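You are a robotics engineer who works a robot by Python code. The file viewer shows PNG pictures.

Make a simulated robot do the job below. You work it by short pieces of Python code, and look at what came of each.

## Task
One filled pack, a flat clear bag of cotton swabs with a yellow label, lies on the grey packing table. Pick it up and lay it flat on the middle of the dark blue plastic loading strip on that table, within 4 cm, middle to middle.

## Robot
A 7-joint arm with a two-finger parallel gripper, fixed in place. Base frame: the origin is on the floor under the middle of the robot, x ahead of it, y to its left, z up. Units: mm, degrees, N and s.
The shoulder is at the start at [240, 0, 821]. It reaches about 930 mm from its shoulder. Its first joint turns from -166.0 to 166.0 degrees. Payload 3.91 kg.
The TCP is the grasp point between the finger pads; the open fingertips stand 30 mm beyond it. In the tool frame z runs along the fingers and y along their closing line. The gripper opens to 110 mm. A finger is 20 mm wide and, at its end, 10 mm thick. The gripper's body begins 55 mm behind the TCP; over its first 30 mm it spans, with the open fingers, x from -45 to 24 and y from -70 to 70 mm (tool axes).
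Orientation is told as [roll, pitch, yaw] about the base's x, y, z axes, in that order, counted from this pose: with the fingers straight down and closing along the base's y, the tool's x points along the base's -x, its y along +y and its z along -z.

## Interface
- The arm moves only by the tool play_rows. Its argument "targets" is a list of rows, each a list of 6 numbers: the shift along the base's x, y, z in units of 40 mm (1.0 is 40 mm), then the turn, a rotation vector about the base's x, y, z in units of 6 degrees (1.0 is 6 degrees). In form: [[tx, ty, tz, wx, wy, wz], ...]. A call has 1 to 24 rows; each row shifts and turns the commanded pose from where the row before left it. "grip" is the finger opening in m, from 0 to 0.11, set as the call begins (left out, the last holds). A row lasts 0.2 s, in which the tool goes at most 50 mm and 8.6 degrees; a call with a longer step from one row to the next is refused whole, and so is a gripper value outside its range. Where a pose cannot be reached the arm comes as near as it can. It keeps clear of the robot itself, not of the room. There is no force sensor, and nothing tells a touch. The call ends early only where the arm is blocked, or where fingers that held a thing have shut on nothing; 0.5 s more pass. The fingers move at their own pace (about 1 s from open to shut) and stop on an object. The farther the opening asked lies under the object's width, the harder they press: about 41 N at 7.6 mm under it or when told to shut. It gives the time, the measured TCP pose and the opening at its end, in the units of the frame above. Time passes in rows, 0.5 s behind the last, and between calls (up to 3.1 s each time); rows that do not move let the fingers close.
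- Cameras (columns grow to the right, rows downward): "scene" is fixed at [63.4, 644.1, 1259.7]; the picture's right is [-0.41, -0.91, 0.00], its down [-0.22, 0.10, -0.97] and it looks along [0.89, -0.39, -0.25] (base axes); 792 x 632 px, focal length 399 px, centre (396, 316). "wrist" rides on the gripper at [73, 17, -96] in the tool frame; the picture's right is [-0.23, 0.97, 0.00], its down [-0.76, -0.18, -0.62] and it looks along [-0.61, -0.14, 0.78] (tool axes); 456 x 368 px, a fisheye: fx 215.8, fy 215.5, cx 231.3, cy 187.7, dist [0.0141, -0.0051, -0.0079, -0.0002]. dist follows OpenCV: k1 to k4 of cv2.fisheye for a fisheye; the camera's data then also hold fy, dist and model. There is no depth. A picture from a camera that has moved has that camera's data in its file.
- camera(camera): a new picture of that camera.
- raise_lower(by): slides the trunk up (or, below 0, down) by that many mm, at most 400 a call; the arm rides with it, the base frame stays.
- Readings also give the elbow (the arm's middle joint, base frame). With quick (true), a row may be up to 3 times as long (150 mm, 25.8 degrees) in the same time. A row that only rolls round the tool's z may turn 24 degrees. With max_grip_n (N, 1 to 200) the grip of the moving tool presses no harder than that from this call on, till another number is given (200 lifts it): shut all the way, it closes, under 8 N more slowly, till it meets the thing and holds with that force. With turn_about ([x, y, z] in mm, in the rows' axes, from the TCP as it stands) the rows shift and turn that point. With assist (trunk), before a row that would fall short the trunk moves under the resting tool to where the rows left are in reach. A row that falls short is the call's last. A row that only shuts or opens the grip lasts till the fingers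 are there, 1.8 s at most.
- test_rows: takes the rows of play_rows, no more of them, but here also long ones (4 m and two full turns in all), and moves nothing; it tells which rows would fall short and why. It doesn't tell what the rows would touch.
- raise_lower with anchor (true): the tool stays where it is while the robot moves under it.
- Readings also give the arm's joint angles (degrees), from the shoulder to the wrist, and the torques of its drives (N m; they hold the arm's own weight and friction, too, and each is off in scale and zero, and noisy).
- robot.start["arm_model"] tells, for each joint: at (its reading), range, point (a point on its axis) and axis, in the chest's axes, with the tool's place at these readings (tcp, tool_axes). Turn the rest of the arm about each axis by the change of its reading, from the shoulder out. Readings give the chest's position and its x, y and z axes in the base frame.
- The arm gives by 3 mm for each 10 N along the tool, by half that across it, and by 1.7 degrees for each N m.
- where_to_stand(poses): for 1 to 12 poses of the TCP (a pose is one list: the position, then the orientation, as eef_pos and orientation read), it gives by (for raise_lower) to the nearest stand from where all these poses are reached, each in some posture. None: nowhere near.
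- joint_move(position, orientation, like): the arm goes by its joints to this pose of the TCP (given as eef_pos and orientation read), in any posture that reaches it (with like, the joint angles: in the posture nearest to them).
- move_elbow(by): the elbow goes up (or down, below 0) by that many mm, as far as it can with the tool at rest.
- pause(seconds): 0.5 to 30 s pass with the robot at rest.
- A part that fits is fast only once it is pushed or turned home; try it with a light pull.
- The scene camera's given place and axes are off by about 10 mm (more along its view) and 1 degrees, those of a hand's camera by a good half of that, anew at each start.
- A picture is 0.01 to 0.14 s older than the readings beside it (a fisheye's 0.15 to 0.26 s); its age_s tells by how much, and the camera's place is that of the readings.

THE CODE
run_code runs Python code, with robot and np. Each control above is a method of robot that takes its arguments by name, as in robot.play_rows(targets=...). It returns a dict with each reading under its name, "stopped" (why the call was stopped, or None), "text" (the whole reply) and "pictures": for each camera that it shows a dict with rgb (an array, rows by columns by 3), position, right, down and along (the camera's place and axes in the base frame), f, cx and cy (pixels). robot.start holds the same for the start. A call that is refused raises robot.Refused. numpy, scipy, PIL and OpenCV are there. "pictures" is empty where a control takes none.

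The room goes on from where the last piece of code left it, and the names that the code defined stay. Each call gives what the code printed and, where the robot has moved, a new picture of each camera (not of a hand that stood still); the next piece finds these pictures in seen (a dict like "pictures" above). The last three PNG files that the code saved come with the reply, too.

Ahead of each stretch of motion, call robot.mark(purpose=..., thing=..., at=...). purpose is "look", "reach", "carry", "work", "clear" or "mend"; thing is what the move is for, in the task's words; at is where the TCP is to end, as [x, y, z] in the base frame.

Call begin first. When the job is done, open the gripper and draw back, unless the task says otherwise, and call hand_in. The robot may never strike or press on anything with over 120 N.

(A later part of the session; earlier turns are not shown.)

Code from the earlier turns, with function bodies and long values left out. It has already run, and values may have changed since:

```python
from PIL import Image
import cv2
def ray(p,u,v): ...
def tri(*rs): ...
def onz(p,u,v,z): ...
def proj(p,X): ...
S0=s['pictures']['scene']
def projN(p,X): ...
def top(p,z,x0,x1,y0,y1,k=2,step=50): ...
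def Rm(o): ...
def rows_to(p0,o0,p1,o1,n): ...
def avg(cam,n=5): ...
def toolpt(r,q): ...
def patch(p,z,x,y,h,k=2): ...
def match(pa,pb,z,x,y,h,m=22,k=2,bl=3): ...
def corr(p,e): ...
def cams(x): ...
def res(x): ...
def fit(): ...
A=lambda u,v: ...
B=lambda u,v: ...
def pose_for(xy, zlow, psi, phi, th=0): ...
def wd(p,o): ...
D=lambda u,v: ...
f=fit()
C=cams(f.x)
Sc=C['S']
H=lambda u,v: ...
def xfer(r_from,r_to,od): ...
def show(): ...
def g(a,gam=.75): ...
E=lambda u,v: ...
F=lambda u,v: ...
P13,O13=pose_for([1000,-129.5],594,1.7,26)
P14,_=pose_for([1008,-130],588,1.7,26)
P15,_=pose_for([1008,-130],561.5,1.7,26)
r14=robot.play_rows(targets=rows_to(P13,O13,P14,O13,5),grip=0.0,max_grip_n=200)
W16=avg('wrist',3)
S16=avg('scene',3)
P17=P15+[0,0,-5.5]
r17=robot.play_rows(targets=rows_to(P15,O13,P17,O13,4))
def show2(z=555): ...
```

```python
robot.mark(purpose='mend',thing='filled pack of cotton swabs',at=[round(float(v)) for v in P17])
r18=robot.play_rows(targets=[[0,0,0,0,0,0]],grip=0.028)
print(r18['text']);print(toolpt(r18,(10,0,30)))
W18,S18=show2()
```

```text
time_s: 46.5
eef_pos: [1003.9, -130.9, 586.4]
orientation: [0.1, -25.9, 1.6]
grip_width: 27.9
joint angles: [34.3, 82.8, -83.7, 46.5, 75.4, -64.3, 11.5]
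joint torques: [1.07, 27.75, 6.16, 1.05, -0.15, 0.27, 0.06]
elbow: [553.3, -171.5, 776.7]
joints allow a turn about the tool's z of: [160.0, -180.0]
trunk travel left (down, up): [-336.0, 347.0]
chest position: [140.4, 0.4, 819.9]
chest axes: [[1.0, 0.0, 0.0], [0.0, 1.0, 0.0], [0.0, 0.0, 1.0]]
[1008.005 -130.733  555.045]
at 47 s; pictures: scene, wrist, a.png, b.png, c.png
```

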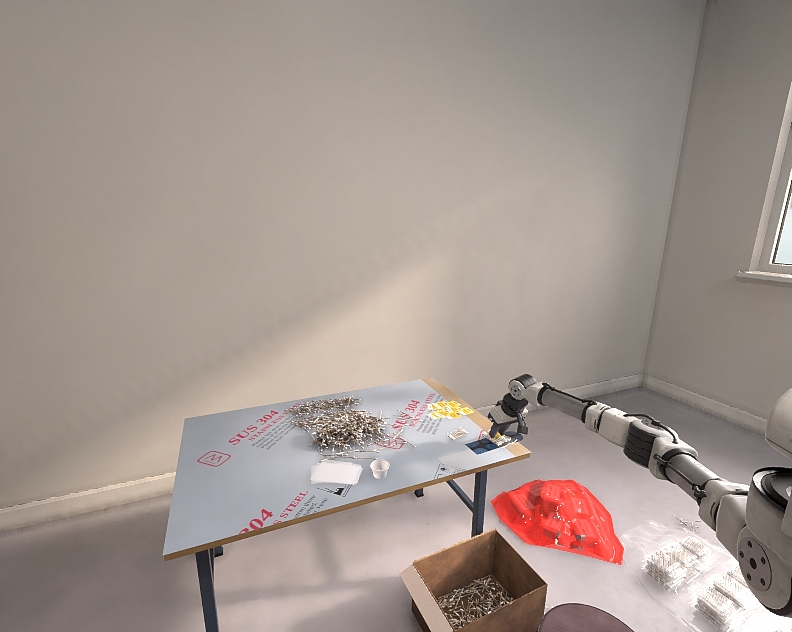

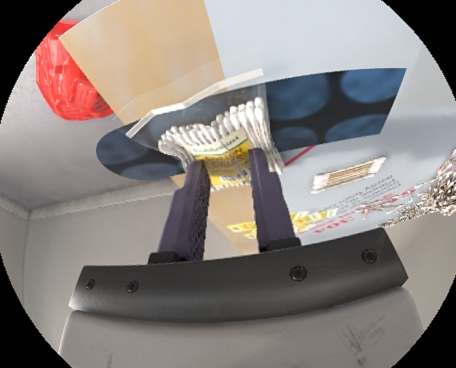

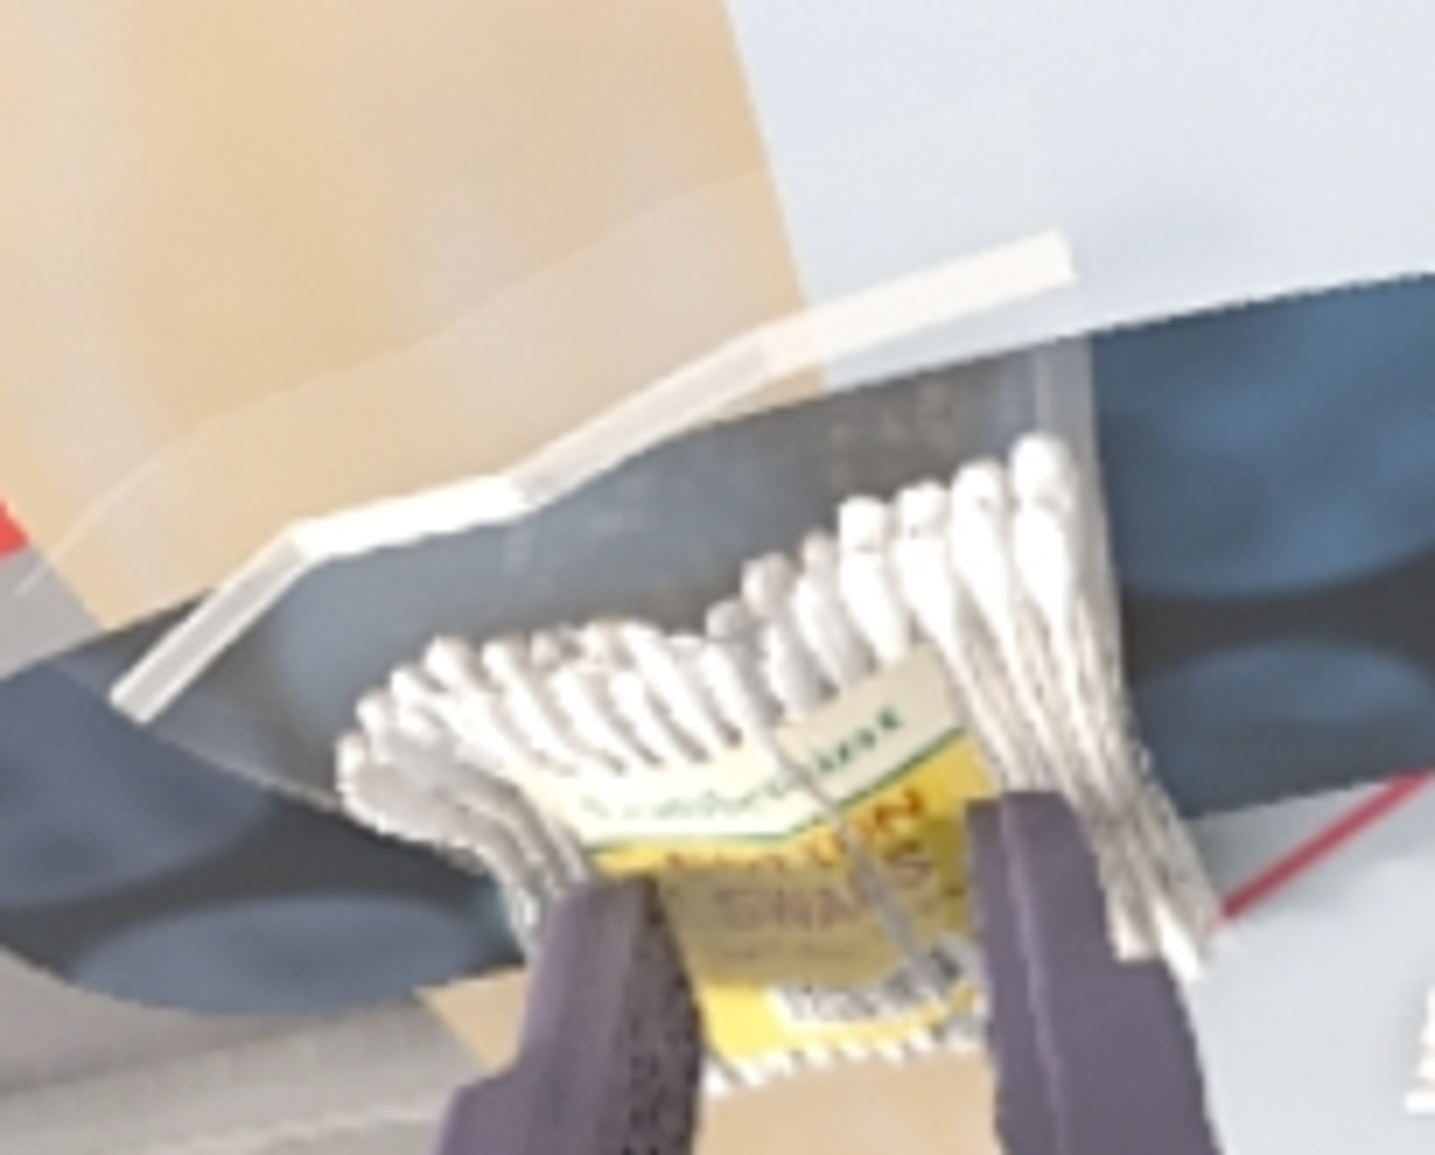

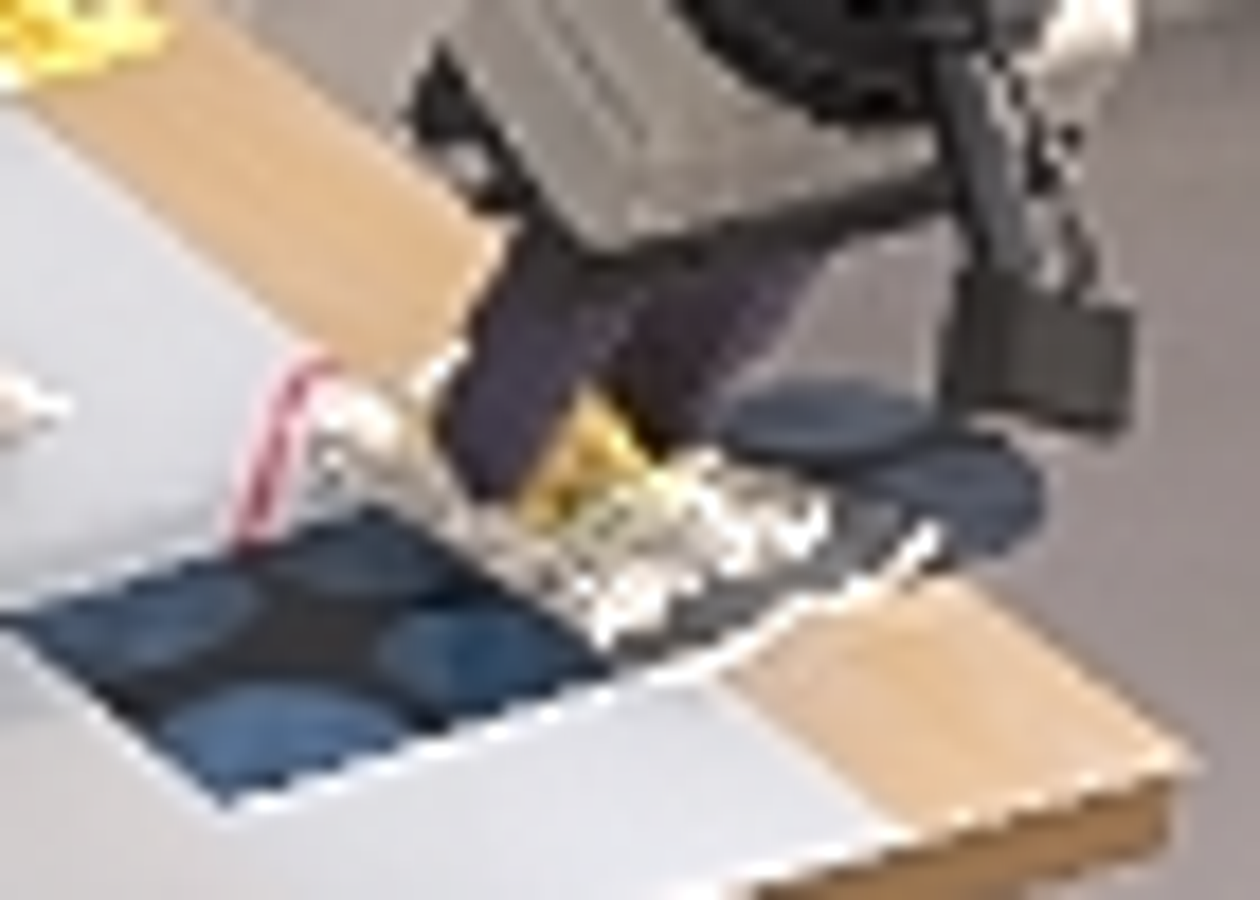

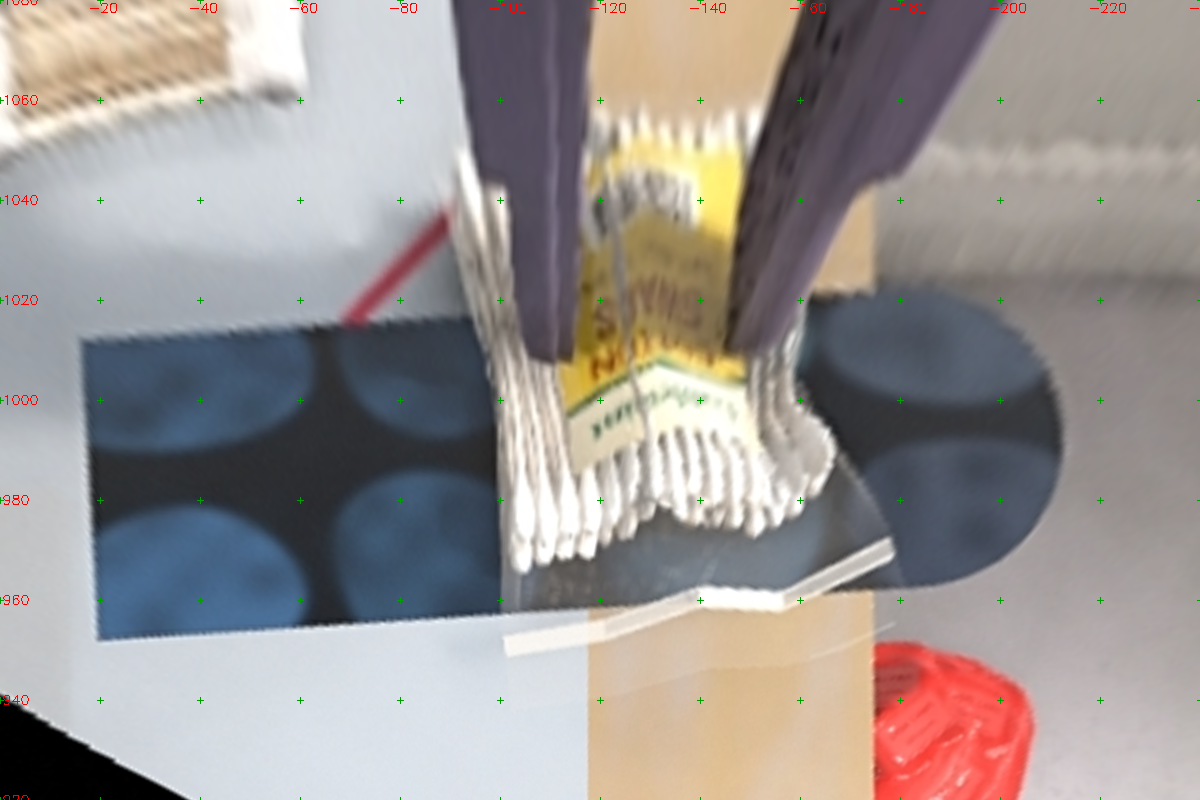

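```python
r19=robot.play_rows(targets=[[0,0,0,0,0,0]],grip=0.054)
print(r19['text']);print(toolpt(r19,(10,0,30)))
W19,S19=show2()
```

```text
time_s: 47.3
eef_pos: [1003.9, -131.0, 586.5]
orientation: [0.1, -25.9, 1.6]
grip_width: 54.0
joint angles: [34.3, 82.8, -83.7, 46.5, 75.4, -64.3, 11.5]
joint torques: [0.76, 27.48, 6.05, 0.96, -0.17, 0.31, 0.06]
elbow: [553.3, -171.5, 776.7]
joints allow a turn about the tool's z of: [160.0, -180.0]
trunk travel left (down, up): [-336.0, 347.0]
chest position: [140.4, 0.4, 819.9]
chest axes: [[1.0, 0.0, 0.0], [0.0, 1.0, 0.0], [0.0, 0.0, 1.0]]
[1008.005 -130.833  555.145]
at 47 s; pictures: scene, wrist, a.png, b.png, c.png
```

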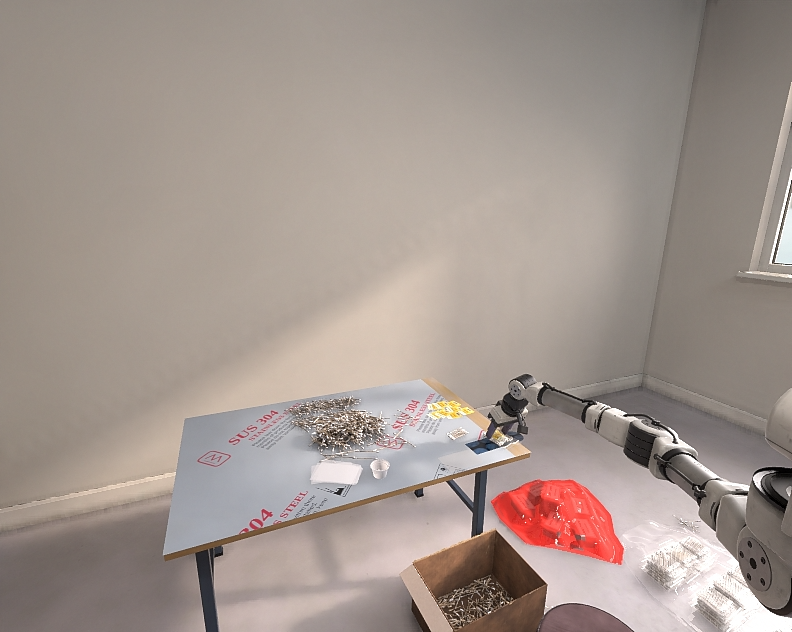

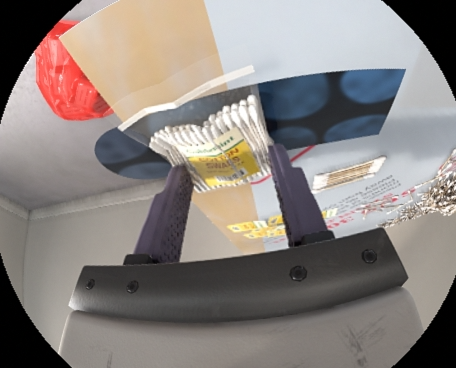

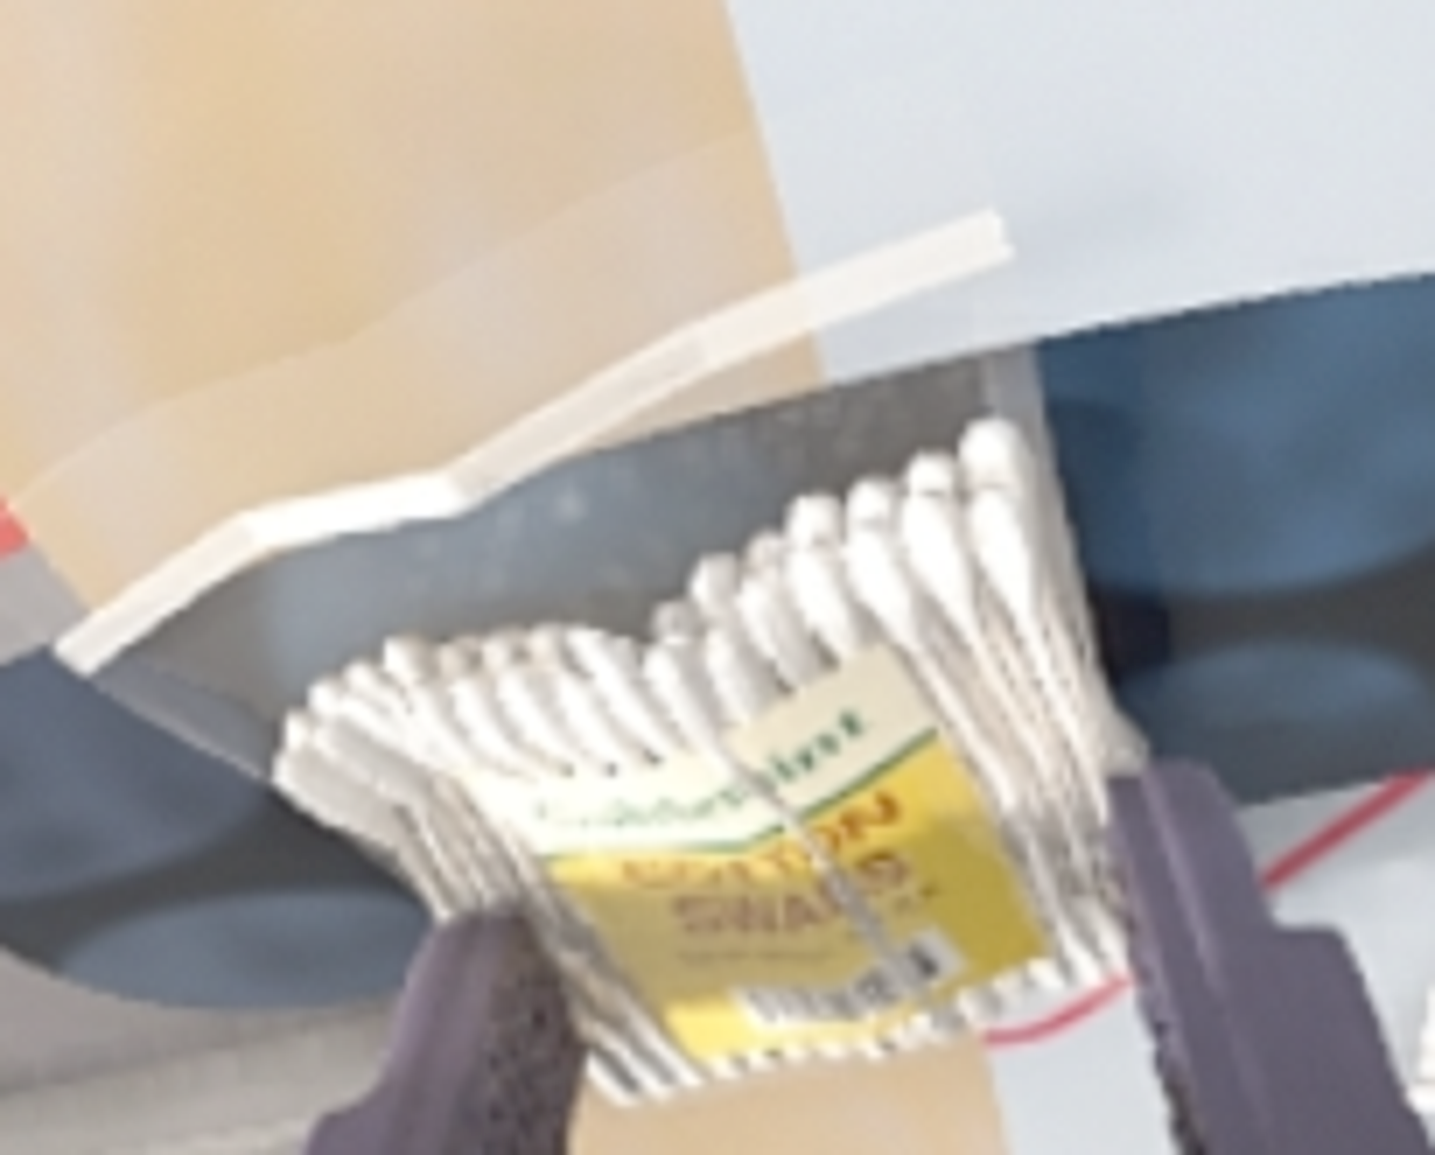

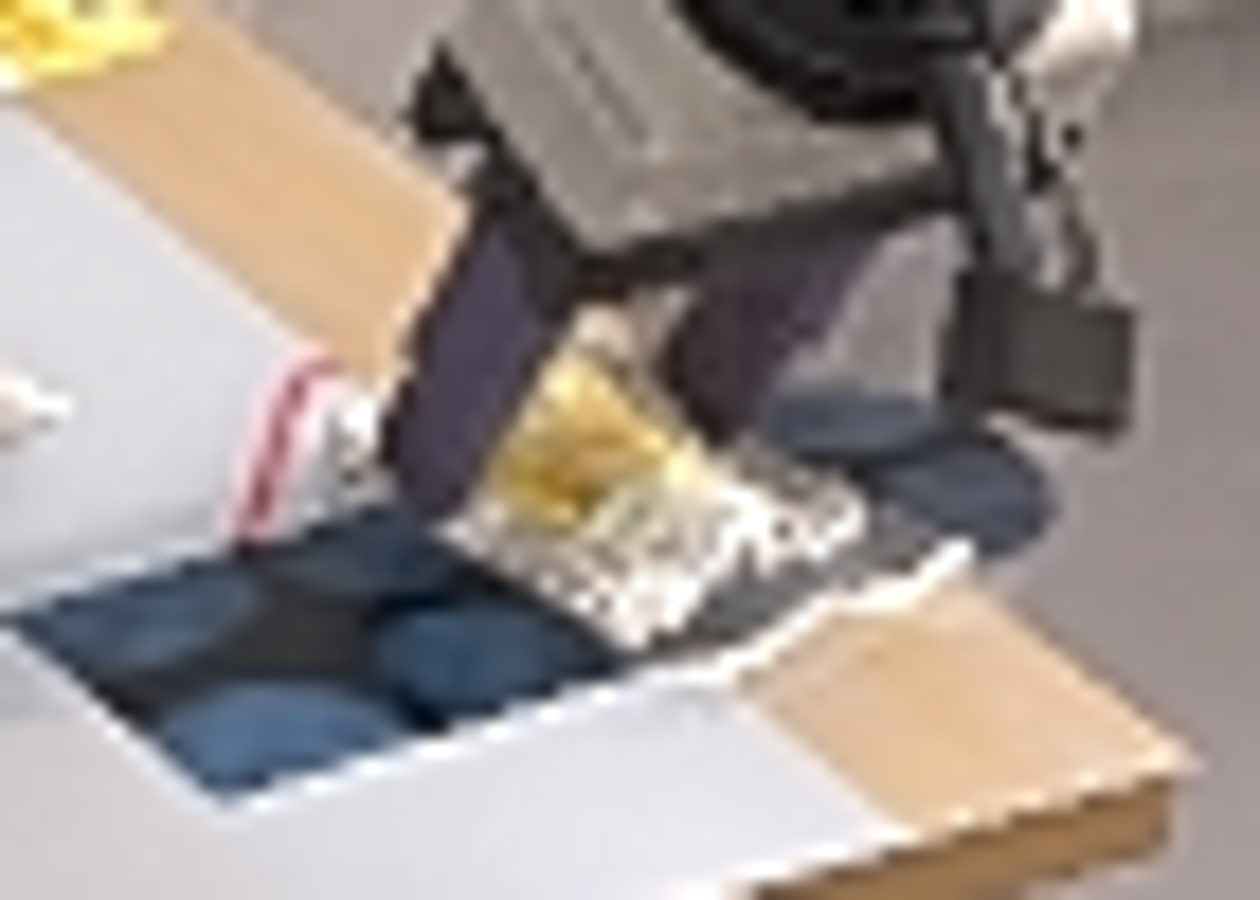

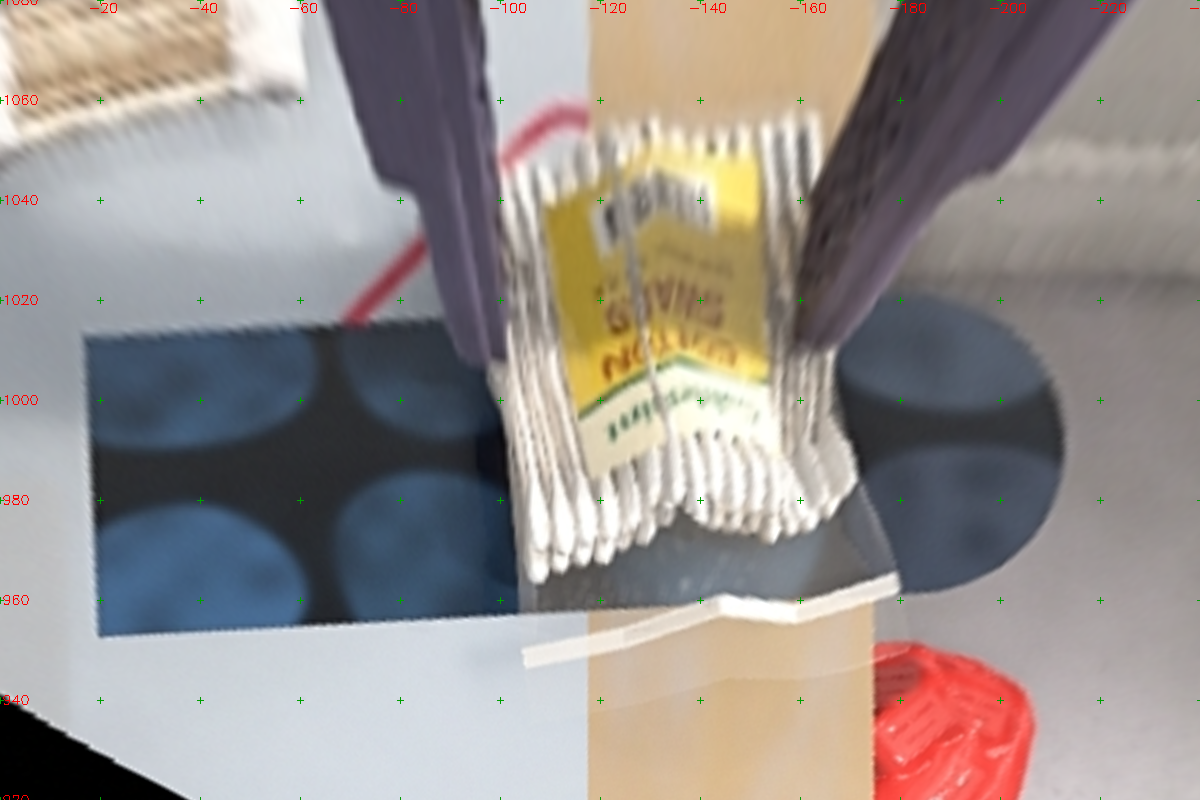

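```python
P20=P17+[-4,0,28]
robot.mark(purpose='clear',thing='filled pack of cotton swabs',at=[round(float(v)) for v in P20])
r20=robot.play_rows(targets=rows_to(P17,O13,P20,O13,5))
print(r20['text']);print(toolpt(r20,(10,0,30)))
W20,S20=show2()
```

```text
time_s: 48.8
eef_pos: [999.9, -128.9, 615.4]
orientation: [-0.1, -25.7, 1.5]
grip_width: 54.0
joint angles: [35.5, 84.6, -82.4, 49.1, 75.4, -67.0, 12.6]
joint torques: [0.33, 27.77, 6.62, 0.92, -0.11, 0.34, 0.03]
elbow: [551.1, -179.3, 793.3]
joints allow a turn about the tool's z of: [160.0, -180.0]
trunk travel left (down, up): [-336.0, 347.0]
chest position: [140.4, 0.4, 819.9]
chest axes: [[1.0, 0.0, 0.0], [0.0, 1.0, 0.0], [0.0, 0.0, 1.0]]
[1003.899 -128.848  584.031]
at 49 s; pictures: scene, wrist, a.png, b.png, c.png
```

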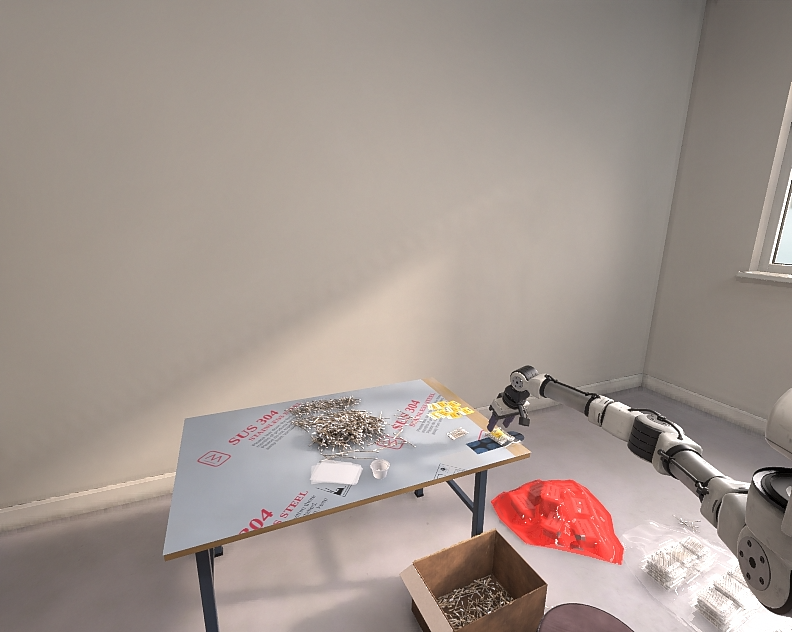

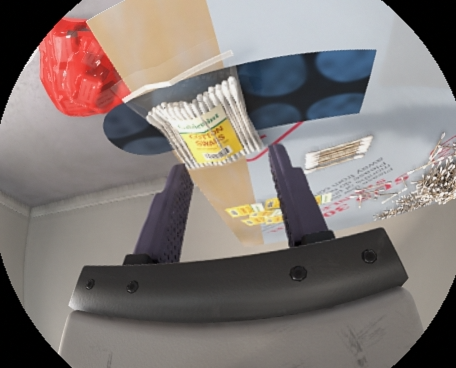

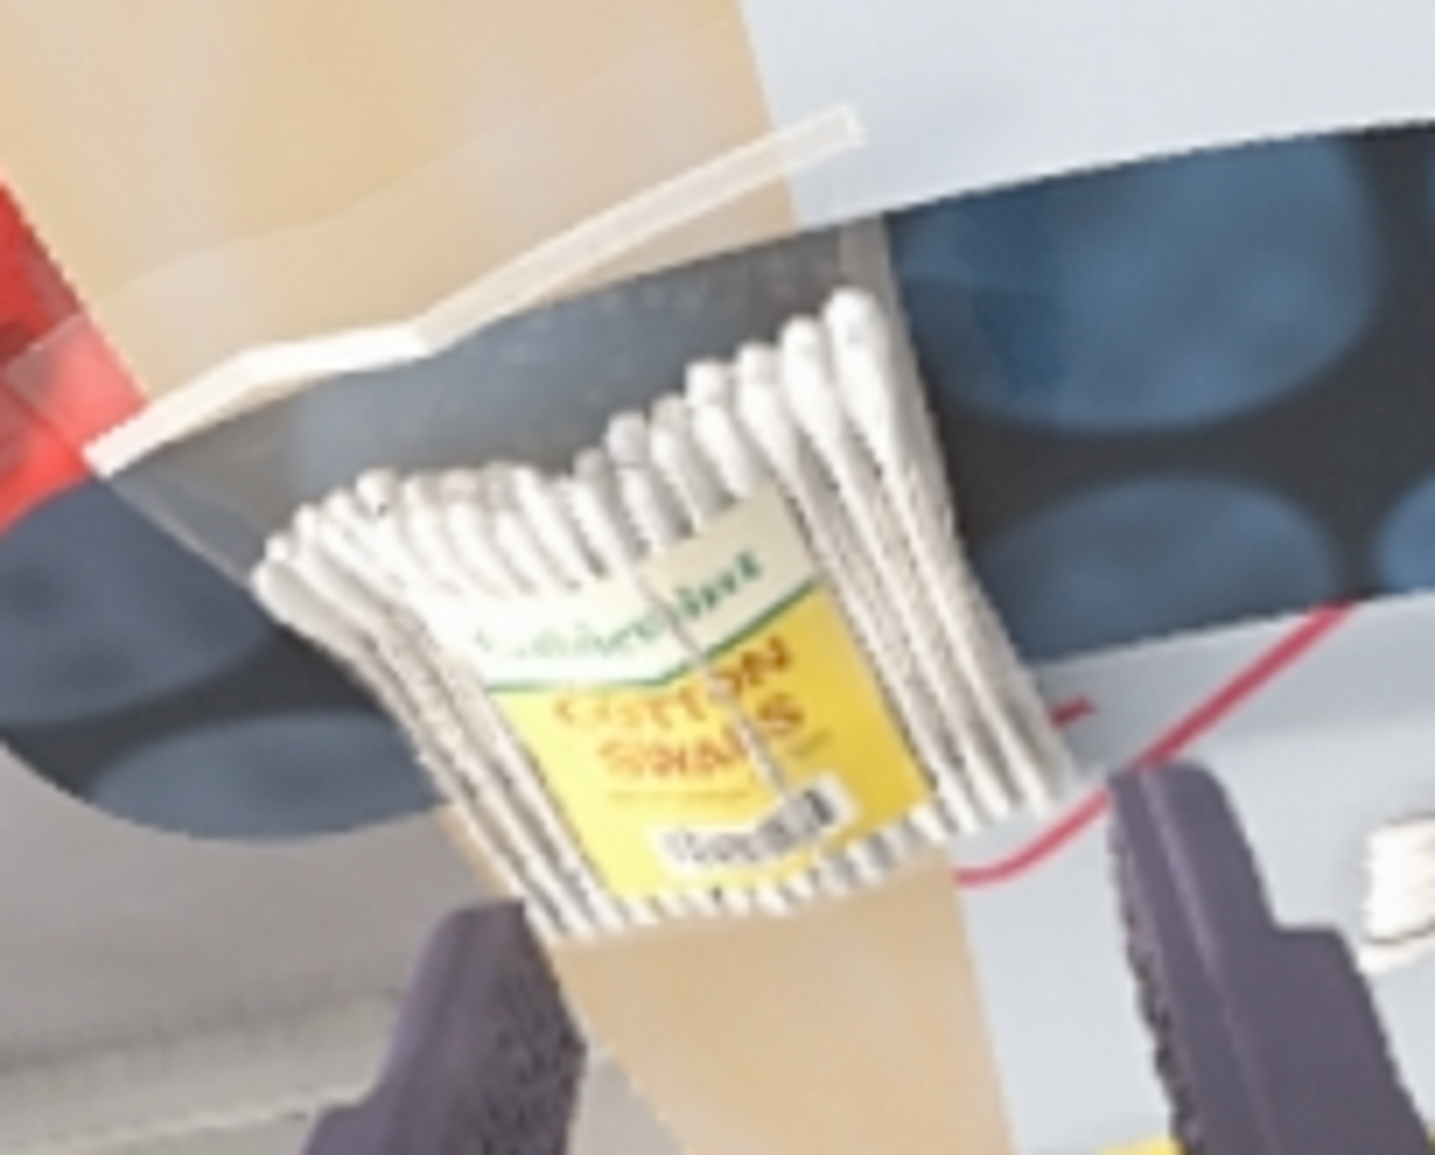

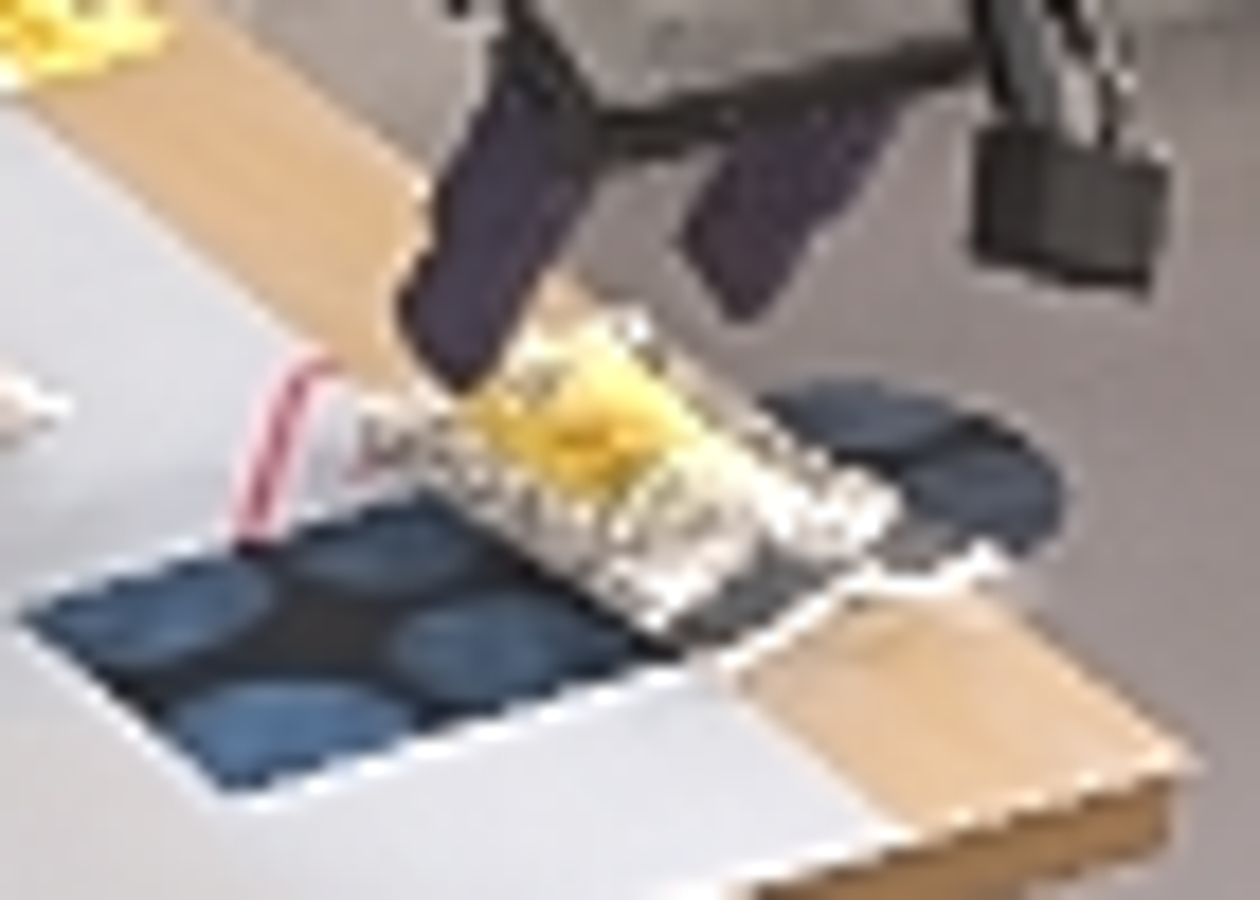

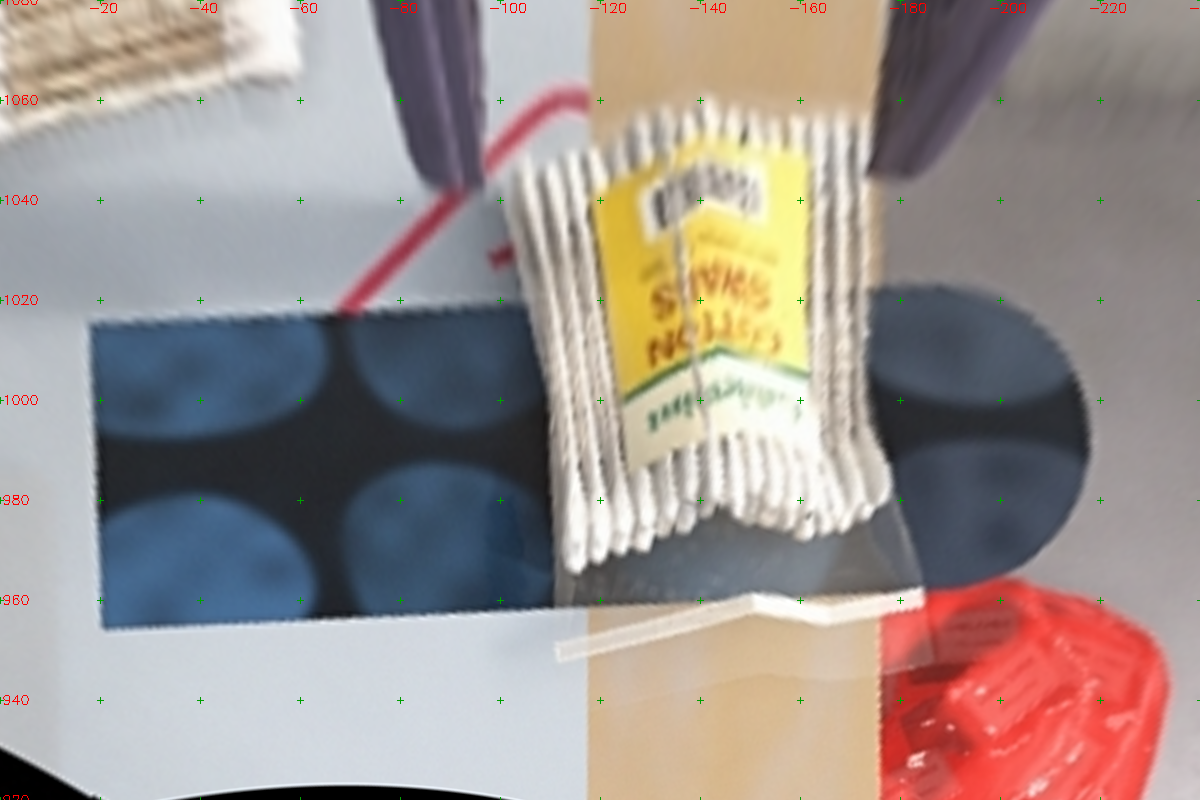

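```python
W21=avg('wrist',4);S21=avg('scene',6)
Image.fromarray(g(Image.fromarray(W21['rgb']).crop((120,35,300,175)).resize((1440,1120),Image.BICUBIC),1.1)).save('a.png')
Image.fromarray(S21['rgb']).crop((475,415,525,455)).resize((1200,960),Image.BICUBIC).save('b.png')
Image.fromarray(np.hstack([top(corr(W21,f.x[:6]),560,920,1070,-200,-70,k=6,step=20),top(corr(S21,f.x[6:12]),560,920,1070,-200,-70,k=6,step=20)])).save('c.png')
```

```text
at 49 s; pictures: a.png, b.png, c.png
```

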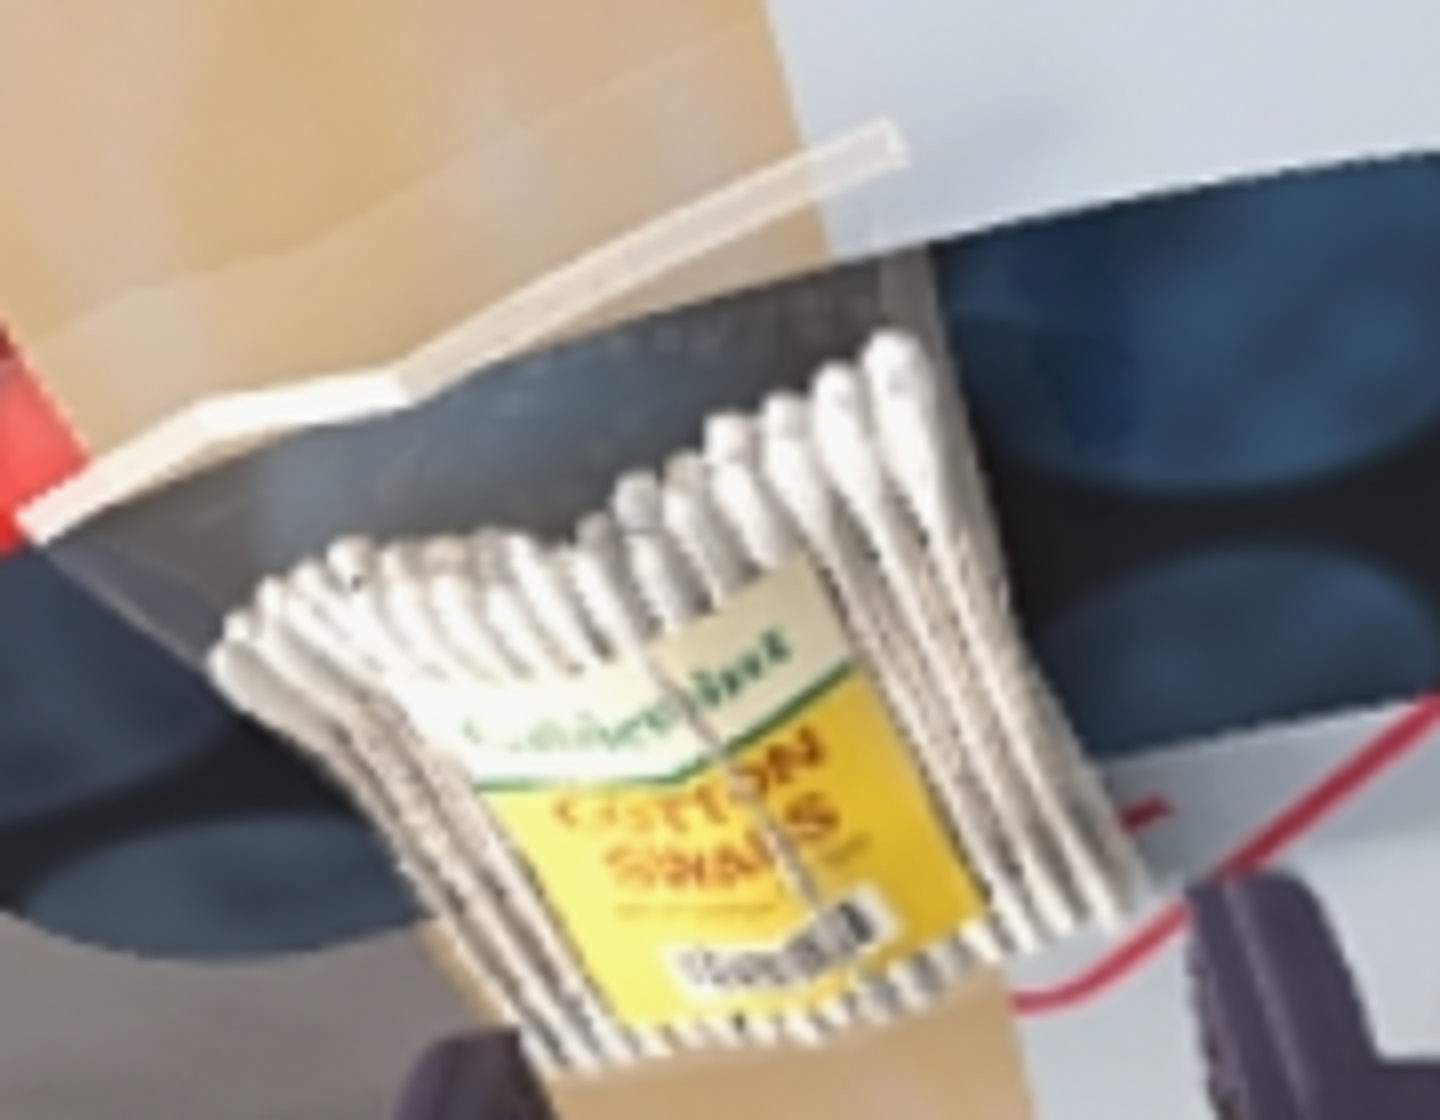

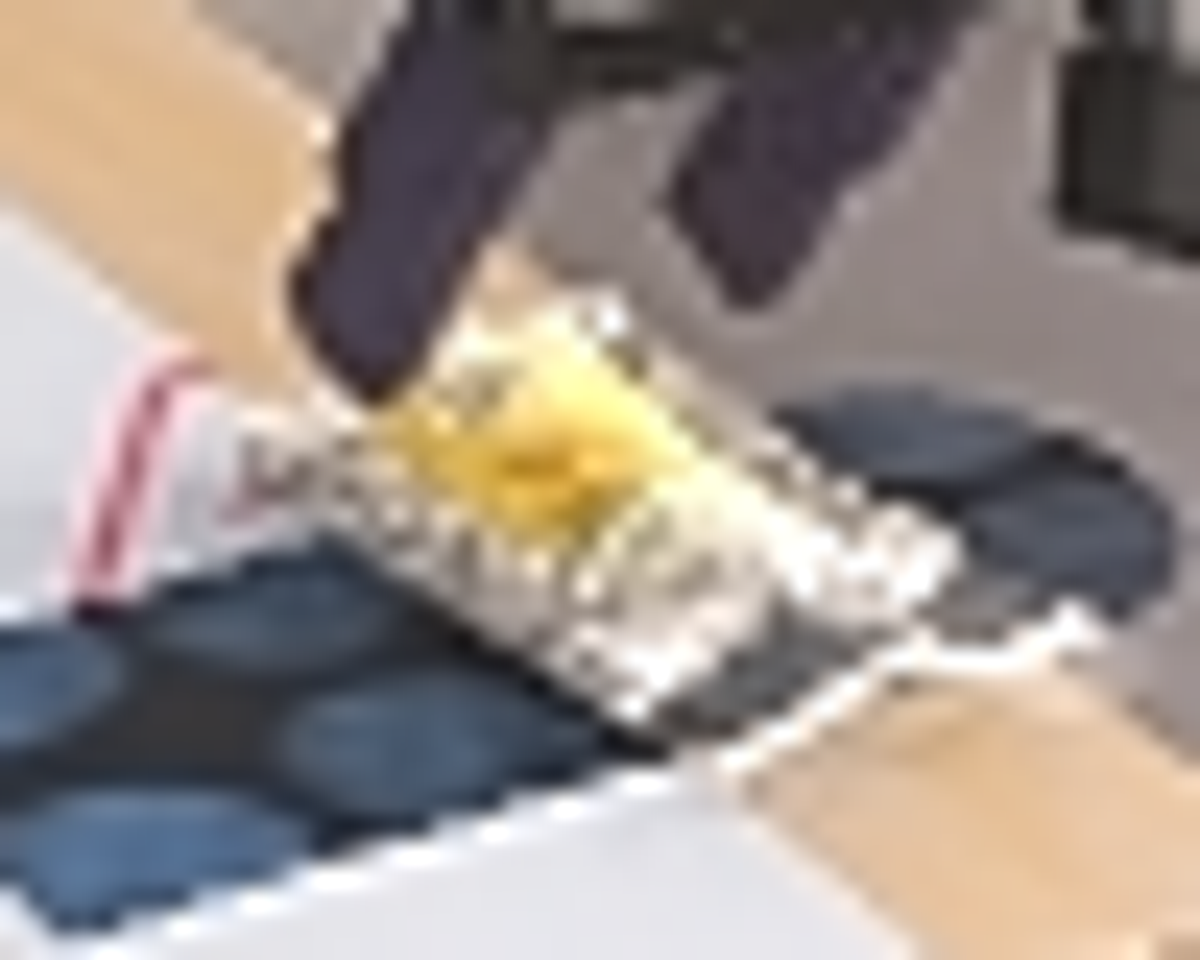

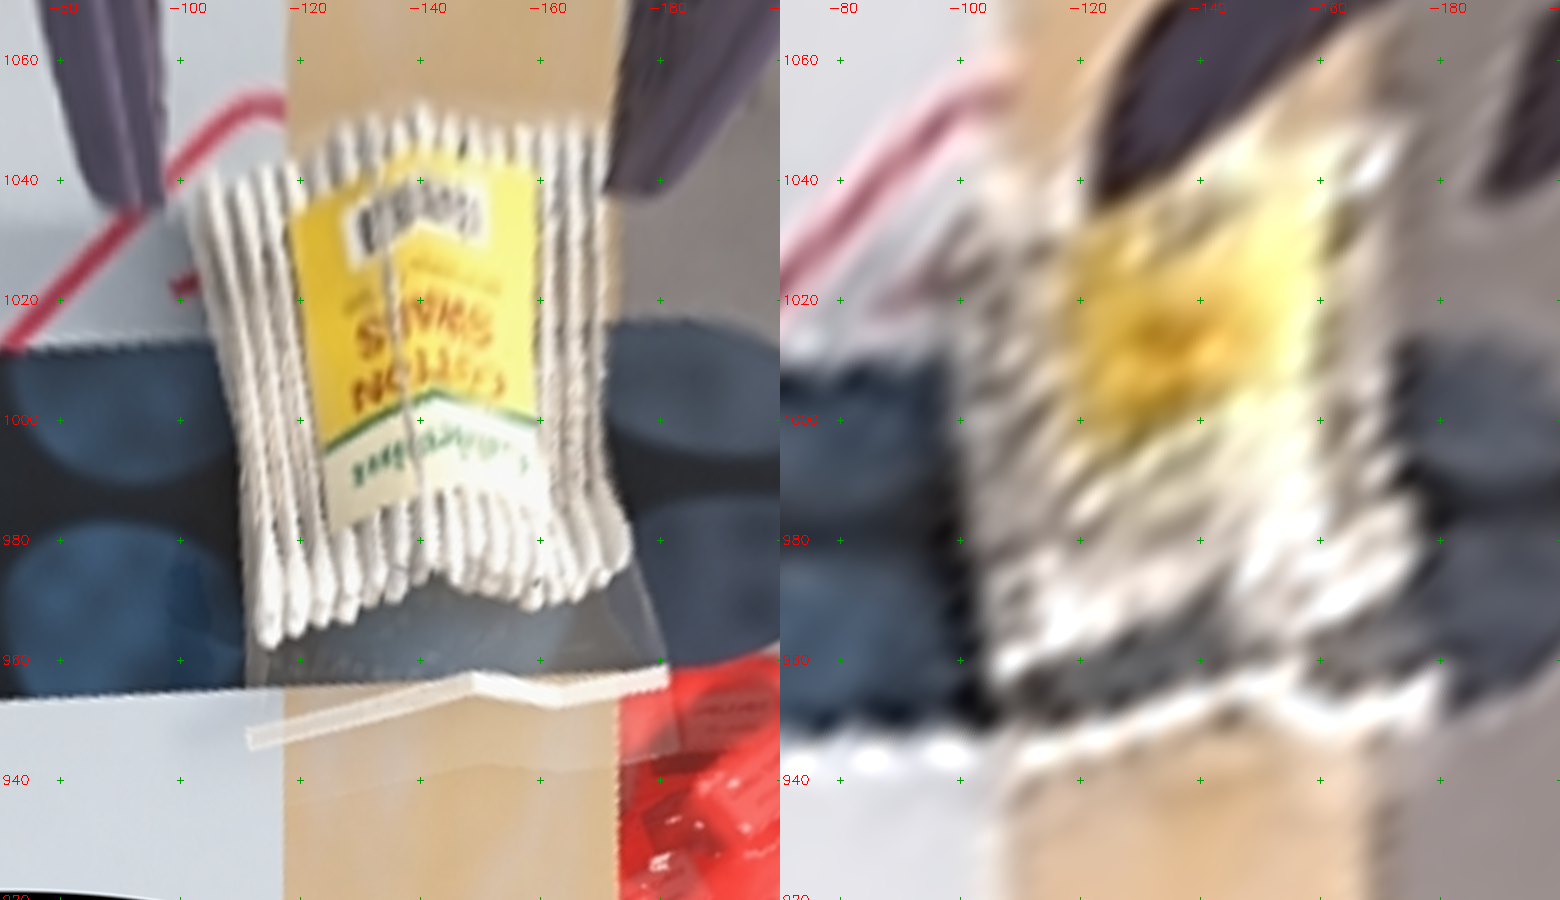

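```python
Wc=corr(W21,f.x[:6])
E=lambda u,v:(120+u/8-.5,35+v/8-.5); F=lambda u,v:(475+u/24,415+v/24)
for n,a,b in [('seal left',(898,142),(715,768)),('seal ridge',(405,388),(905,648)),('seal valley',(205,420),(990,665)),('seal right',(25,525),(1090,622)),('green left',(858,665),(570,565)),('green top',(680,782),(625,490)),('text',(715,835),(555,462)),('barcode',(830,935),(475,388)),('swab near left',(892,345),(635,712)),('swab near right',(220,655),(950,545)),('far right',(550,1065),(600,305)),('label far left',(985,915),(375,435))]:
    print(n,*tri(ray(Wc,*E(*a)),ray(Sc,*F(*b))))
Image.fromarray(np.vstack([top(Wc,550,930,1080,-250,10,k=4,step=20),top(C['W1'],550,930,1080,-250,10,k=4,step=20)])).save('c.png')
```

```text
seal left [ 947.39  -111.609  557.959] [0.6, 0.6]
seal ridge [ 954.213 -147.74   562.964] [0.4, 0.4]
seal valley [ 957.449 -166.18   553.968] [0.2, 0.2]
seal right [ 960.303 -184.93   554.495] [0.2, 0.2]
green left [ 994.003 -123.835  559.436] [1.1, 1.1]
green top [1005.012 -142.149  559.637] [0.2, 0.2]
text [1019.752 -142.47   555.091] [0.5, 0.5]
barcode [1026.65  -133.189  564.854] [0.4, 0.4]
swab near left [ 967.417 -115.068  553.603] [0.3, 0.3]
swab near right [ 975.38  -173.206  560.466] [0.2, 0.2]
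far right [1045.794 -169.466  560.206] [0.1, 0.1]
label far left [1029.544 -118.08   561.529] [1.5, 1.5]
at 49 s; pictures: c.png
```

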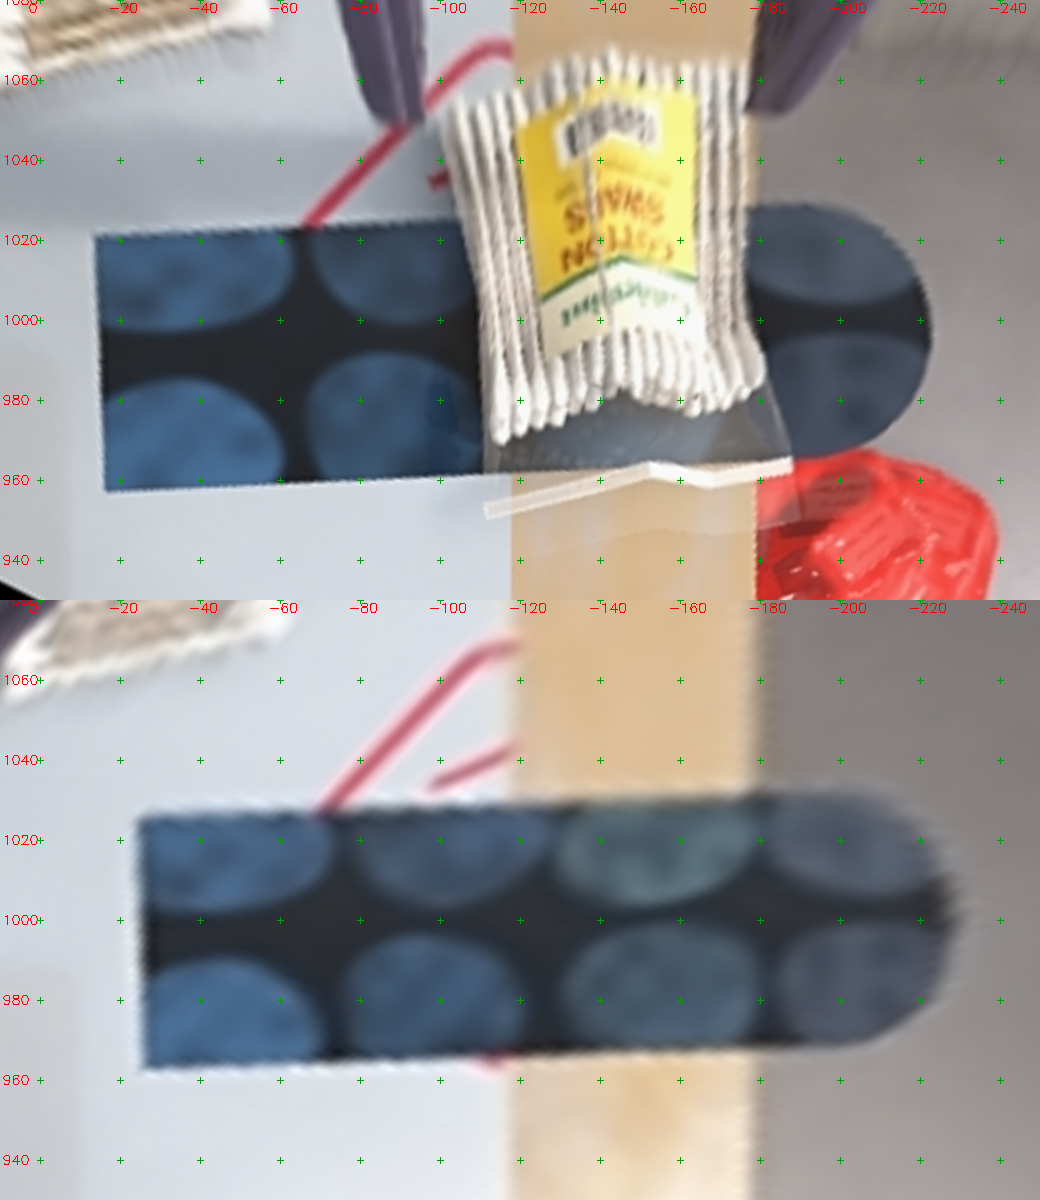

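```python
P22=P20+[-25,0,115]
robot.mark(purpose='clear',thing='filled pack of cotton swabs',at=[round(float(v)) for v in P22])
r22=robot.play_rows(targets=rows_to(P20,O13,P22,O13,7),grip=0.11)
print(r22['text'])
S22=avg('scene',5);W22=avg('wrist',4)
W22c=corr(W22,f.x[:6])
Image.fromarray(np.hstack([top(w,560,920,1070,-200,-70,k=6,step=20) for w in (Wc,W22c)])).save('c.png')
Image.fromarray(top(W22c,550,880,1130,-260,130,k=3.5,step=50)).save('a.png')
Image.fromarray(np.vstack([np.array(Image.fromarray(p['rgb']).crop((280,375,550,500)).resize((1350,625),Image.BICUBIC)) for p in (S0,S22)])).save('b.png')
def hgt(x,y,h=6):
    zs=np.arange(540,580,.5);sc=[]
    for z in zs:
        a=cv2.GaussianBlur(patch(Wc,z,x,y,h,4),(0,0),2.5);b=cv2.GaussianBlur(patch(W22c,z,x,y,h,4),(0,0),1.5)
        sc.append(cv2.matchTemplate(a,b,cv2.TM_CCOEFF_NORMED)[0,0])
    return float(zs[np.argmax(sc)]),round(float(max(sc)),2)
for n,x,y in [('red mark',1050,-93),('strip edge',960,-80),('strip far',1024,-50),('green L',995,-126),('green mid',1001,-141),('green R',1000,-156),('barcode L',1031,-131),('barcode R',1036,-147),('near L',968,-119),('near M',972,-141),('near R',974,-168),('far L',1042,-110),('far M',1048,-140),('far R',1049,-164),('seal L',949,-116),('seal M',954,-148),('seal R',958,-170)]:
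    print(n,hgt(x,y))
```

```text
time_s: 50.7
eef_pos: [974.7, -130.0, 729.8]
orientation: [-0.1, -25.7, 1.5]
grip_width: 110.1
joint angles: [40.0, 93.9, -80.1, 57.2, 80.8, -75.6, 16.1]
joint torques: [0.32, 27.2, 7.42, 0.01, -0.12, 0.25, -0.02]
elbow: [536.2, -203.6, 848.5]
joints allow a turn about the tool's z of: [160.0, -180.0]
trunk travel left (down, up): [-336.0, 347.0]
chest position: [140.6, -0.5, 820.2]
chest axes: [[1.0, 0.0, -0.0001], [0.0, 1.0, 0.0], [0.0001, 0.0, 1.0]]
red mark (575.5, 0.26)
strip edge (554.0, 1.0)
strip far (552.0, 0.98)
green L (564.5, 0.91)
green mid (547.0, 0.55)
green R (562.0, 0.72)
barcode L (566.5, 0.81)
barcode R (564.5, 0.61)
near L (558.5, 0.94)
near M (568.0, 0.86)
near R (557.0, 0.92)
far L (559.5, 0.31)
far M (565.0, 0.91)
far R (562.5, 0.9)
seal L (560.0, 0.89)
seal M (569.0, 0.89)
seal R (557.0, 0.91)
at 51 s; pictures: scene, wrist, c.png, a.png, b.png
```

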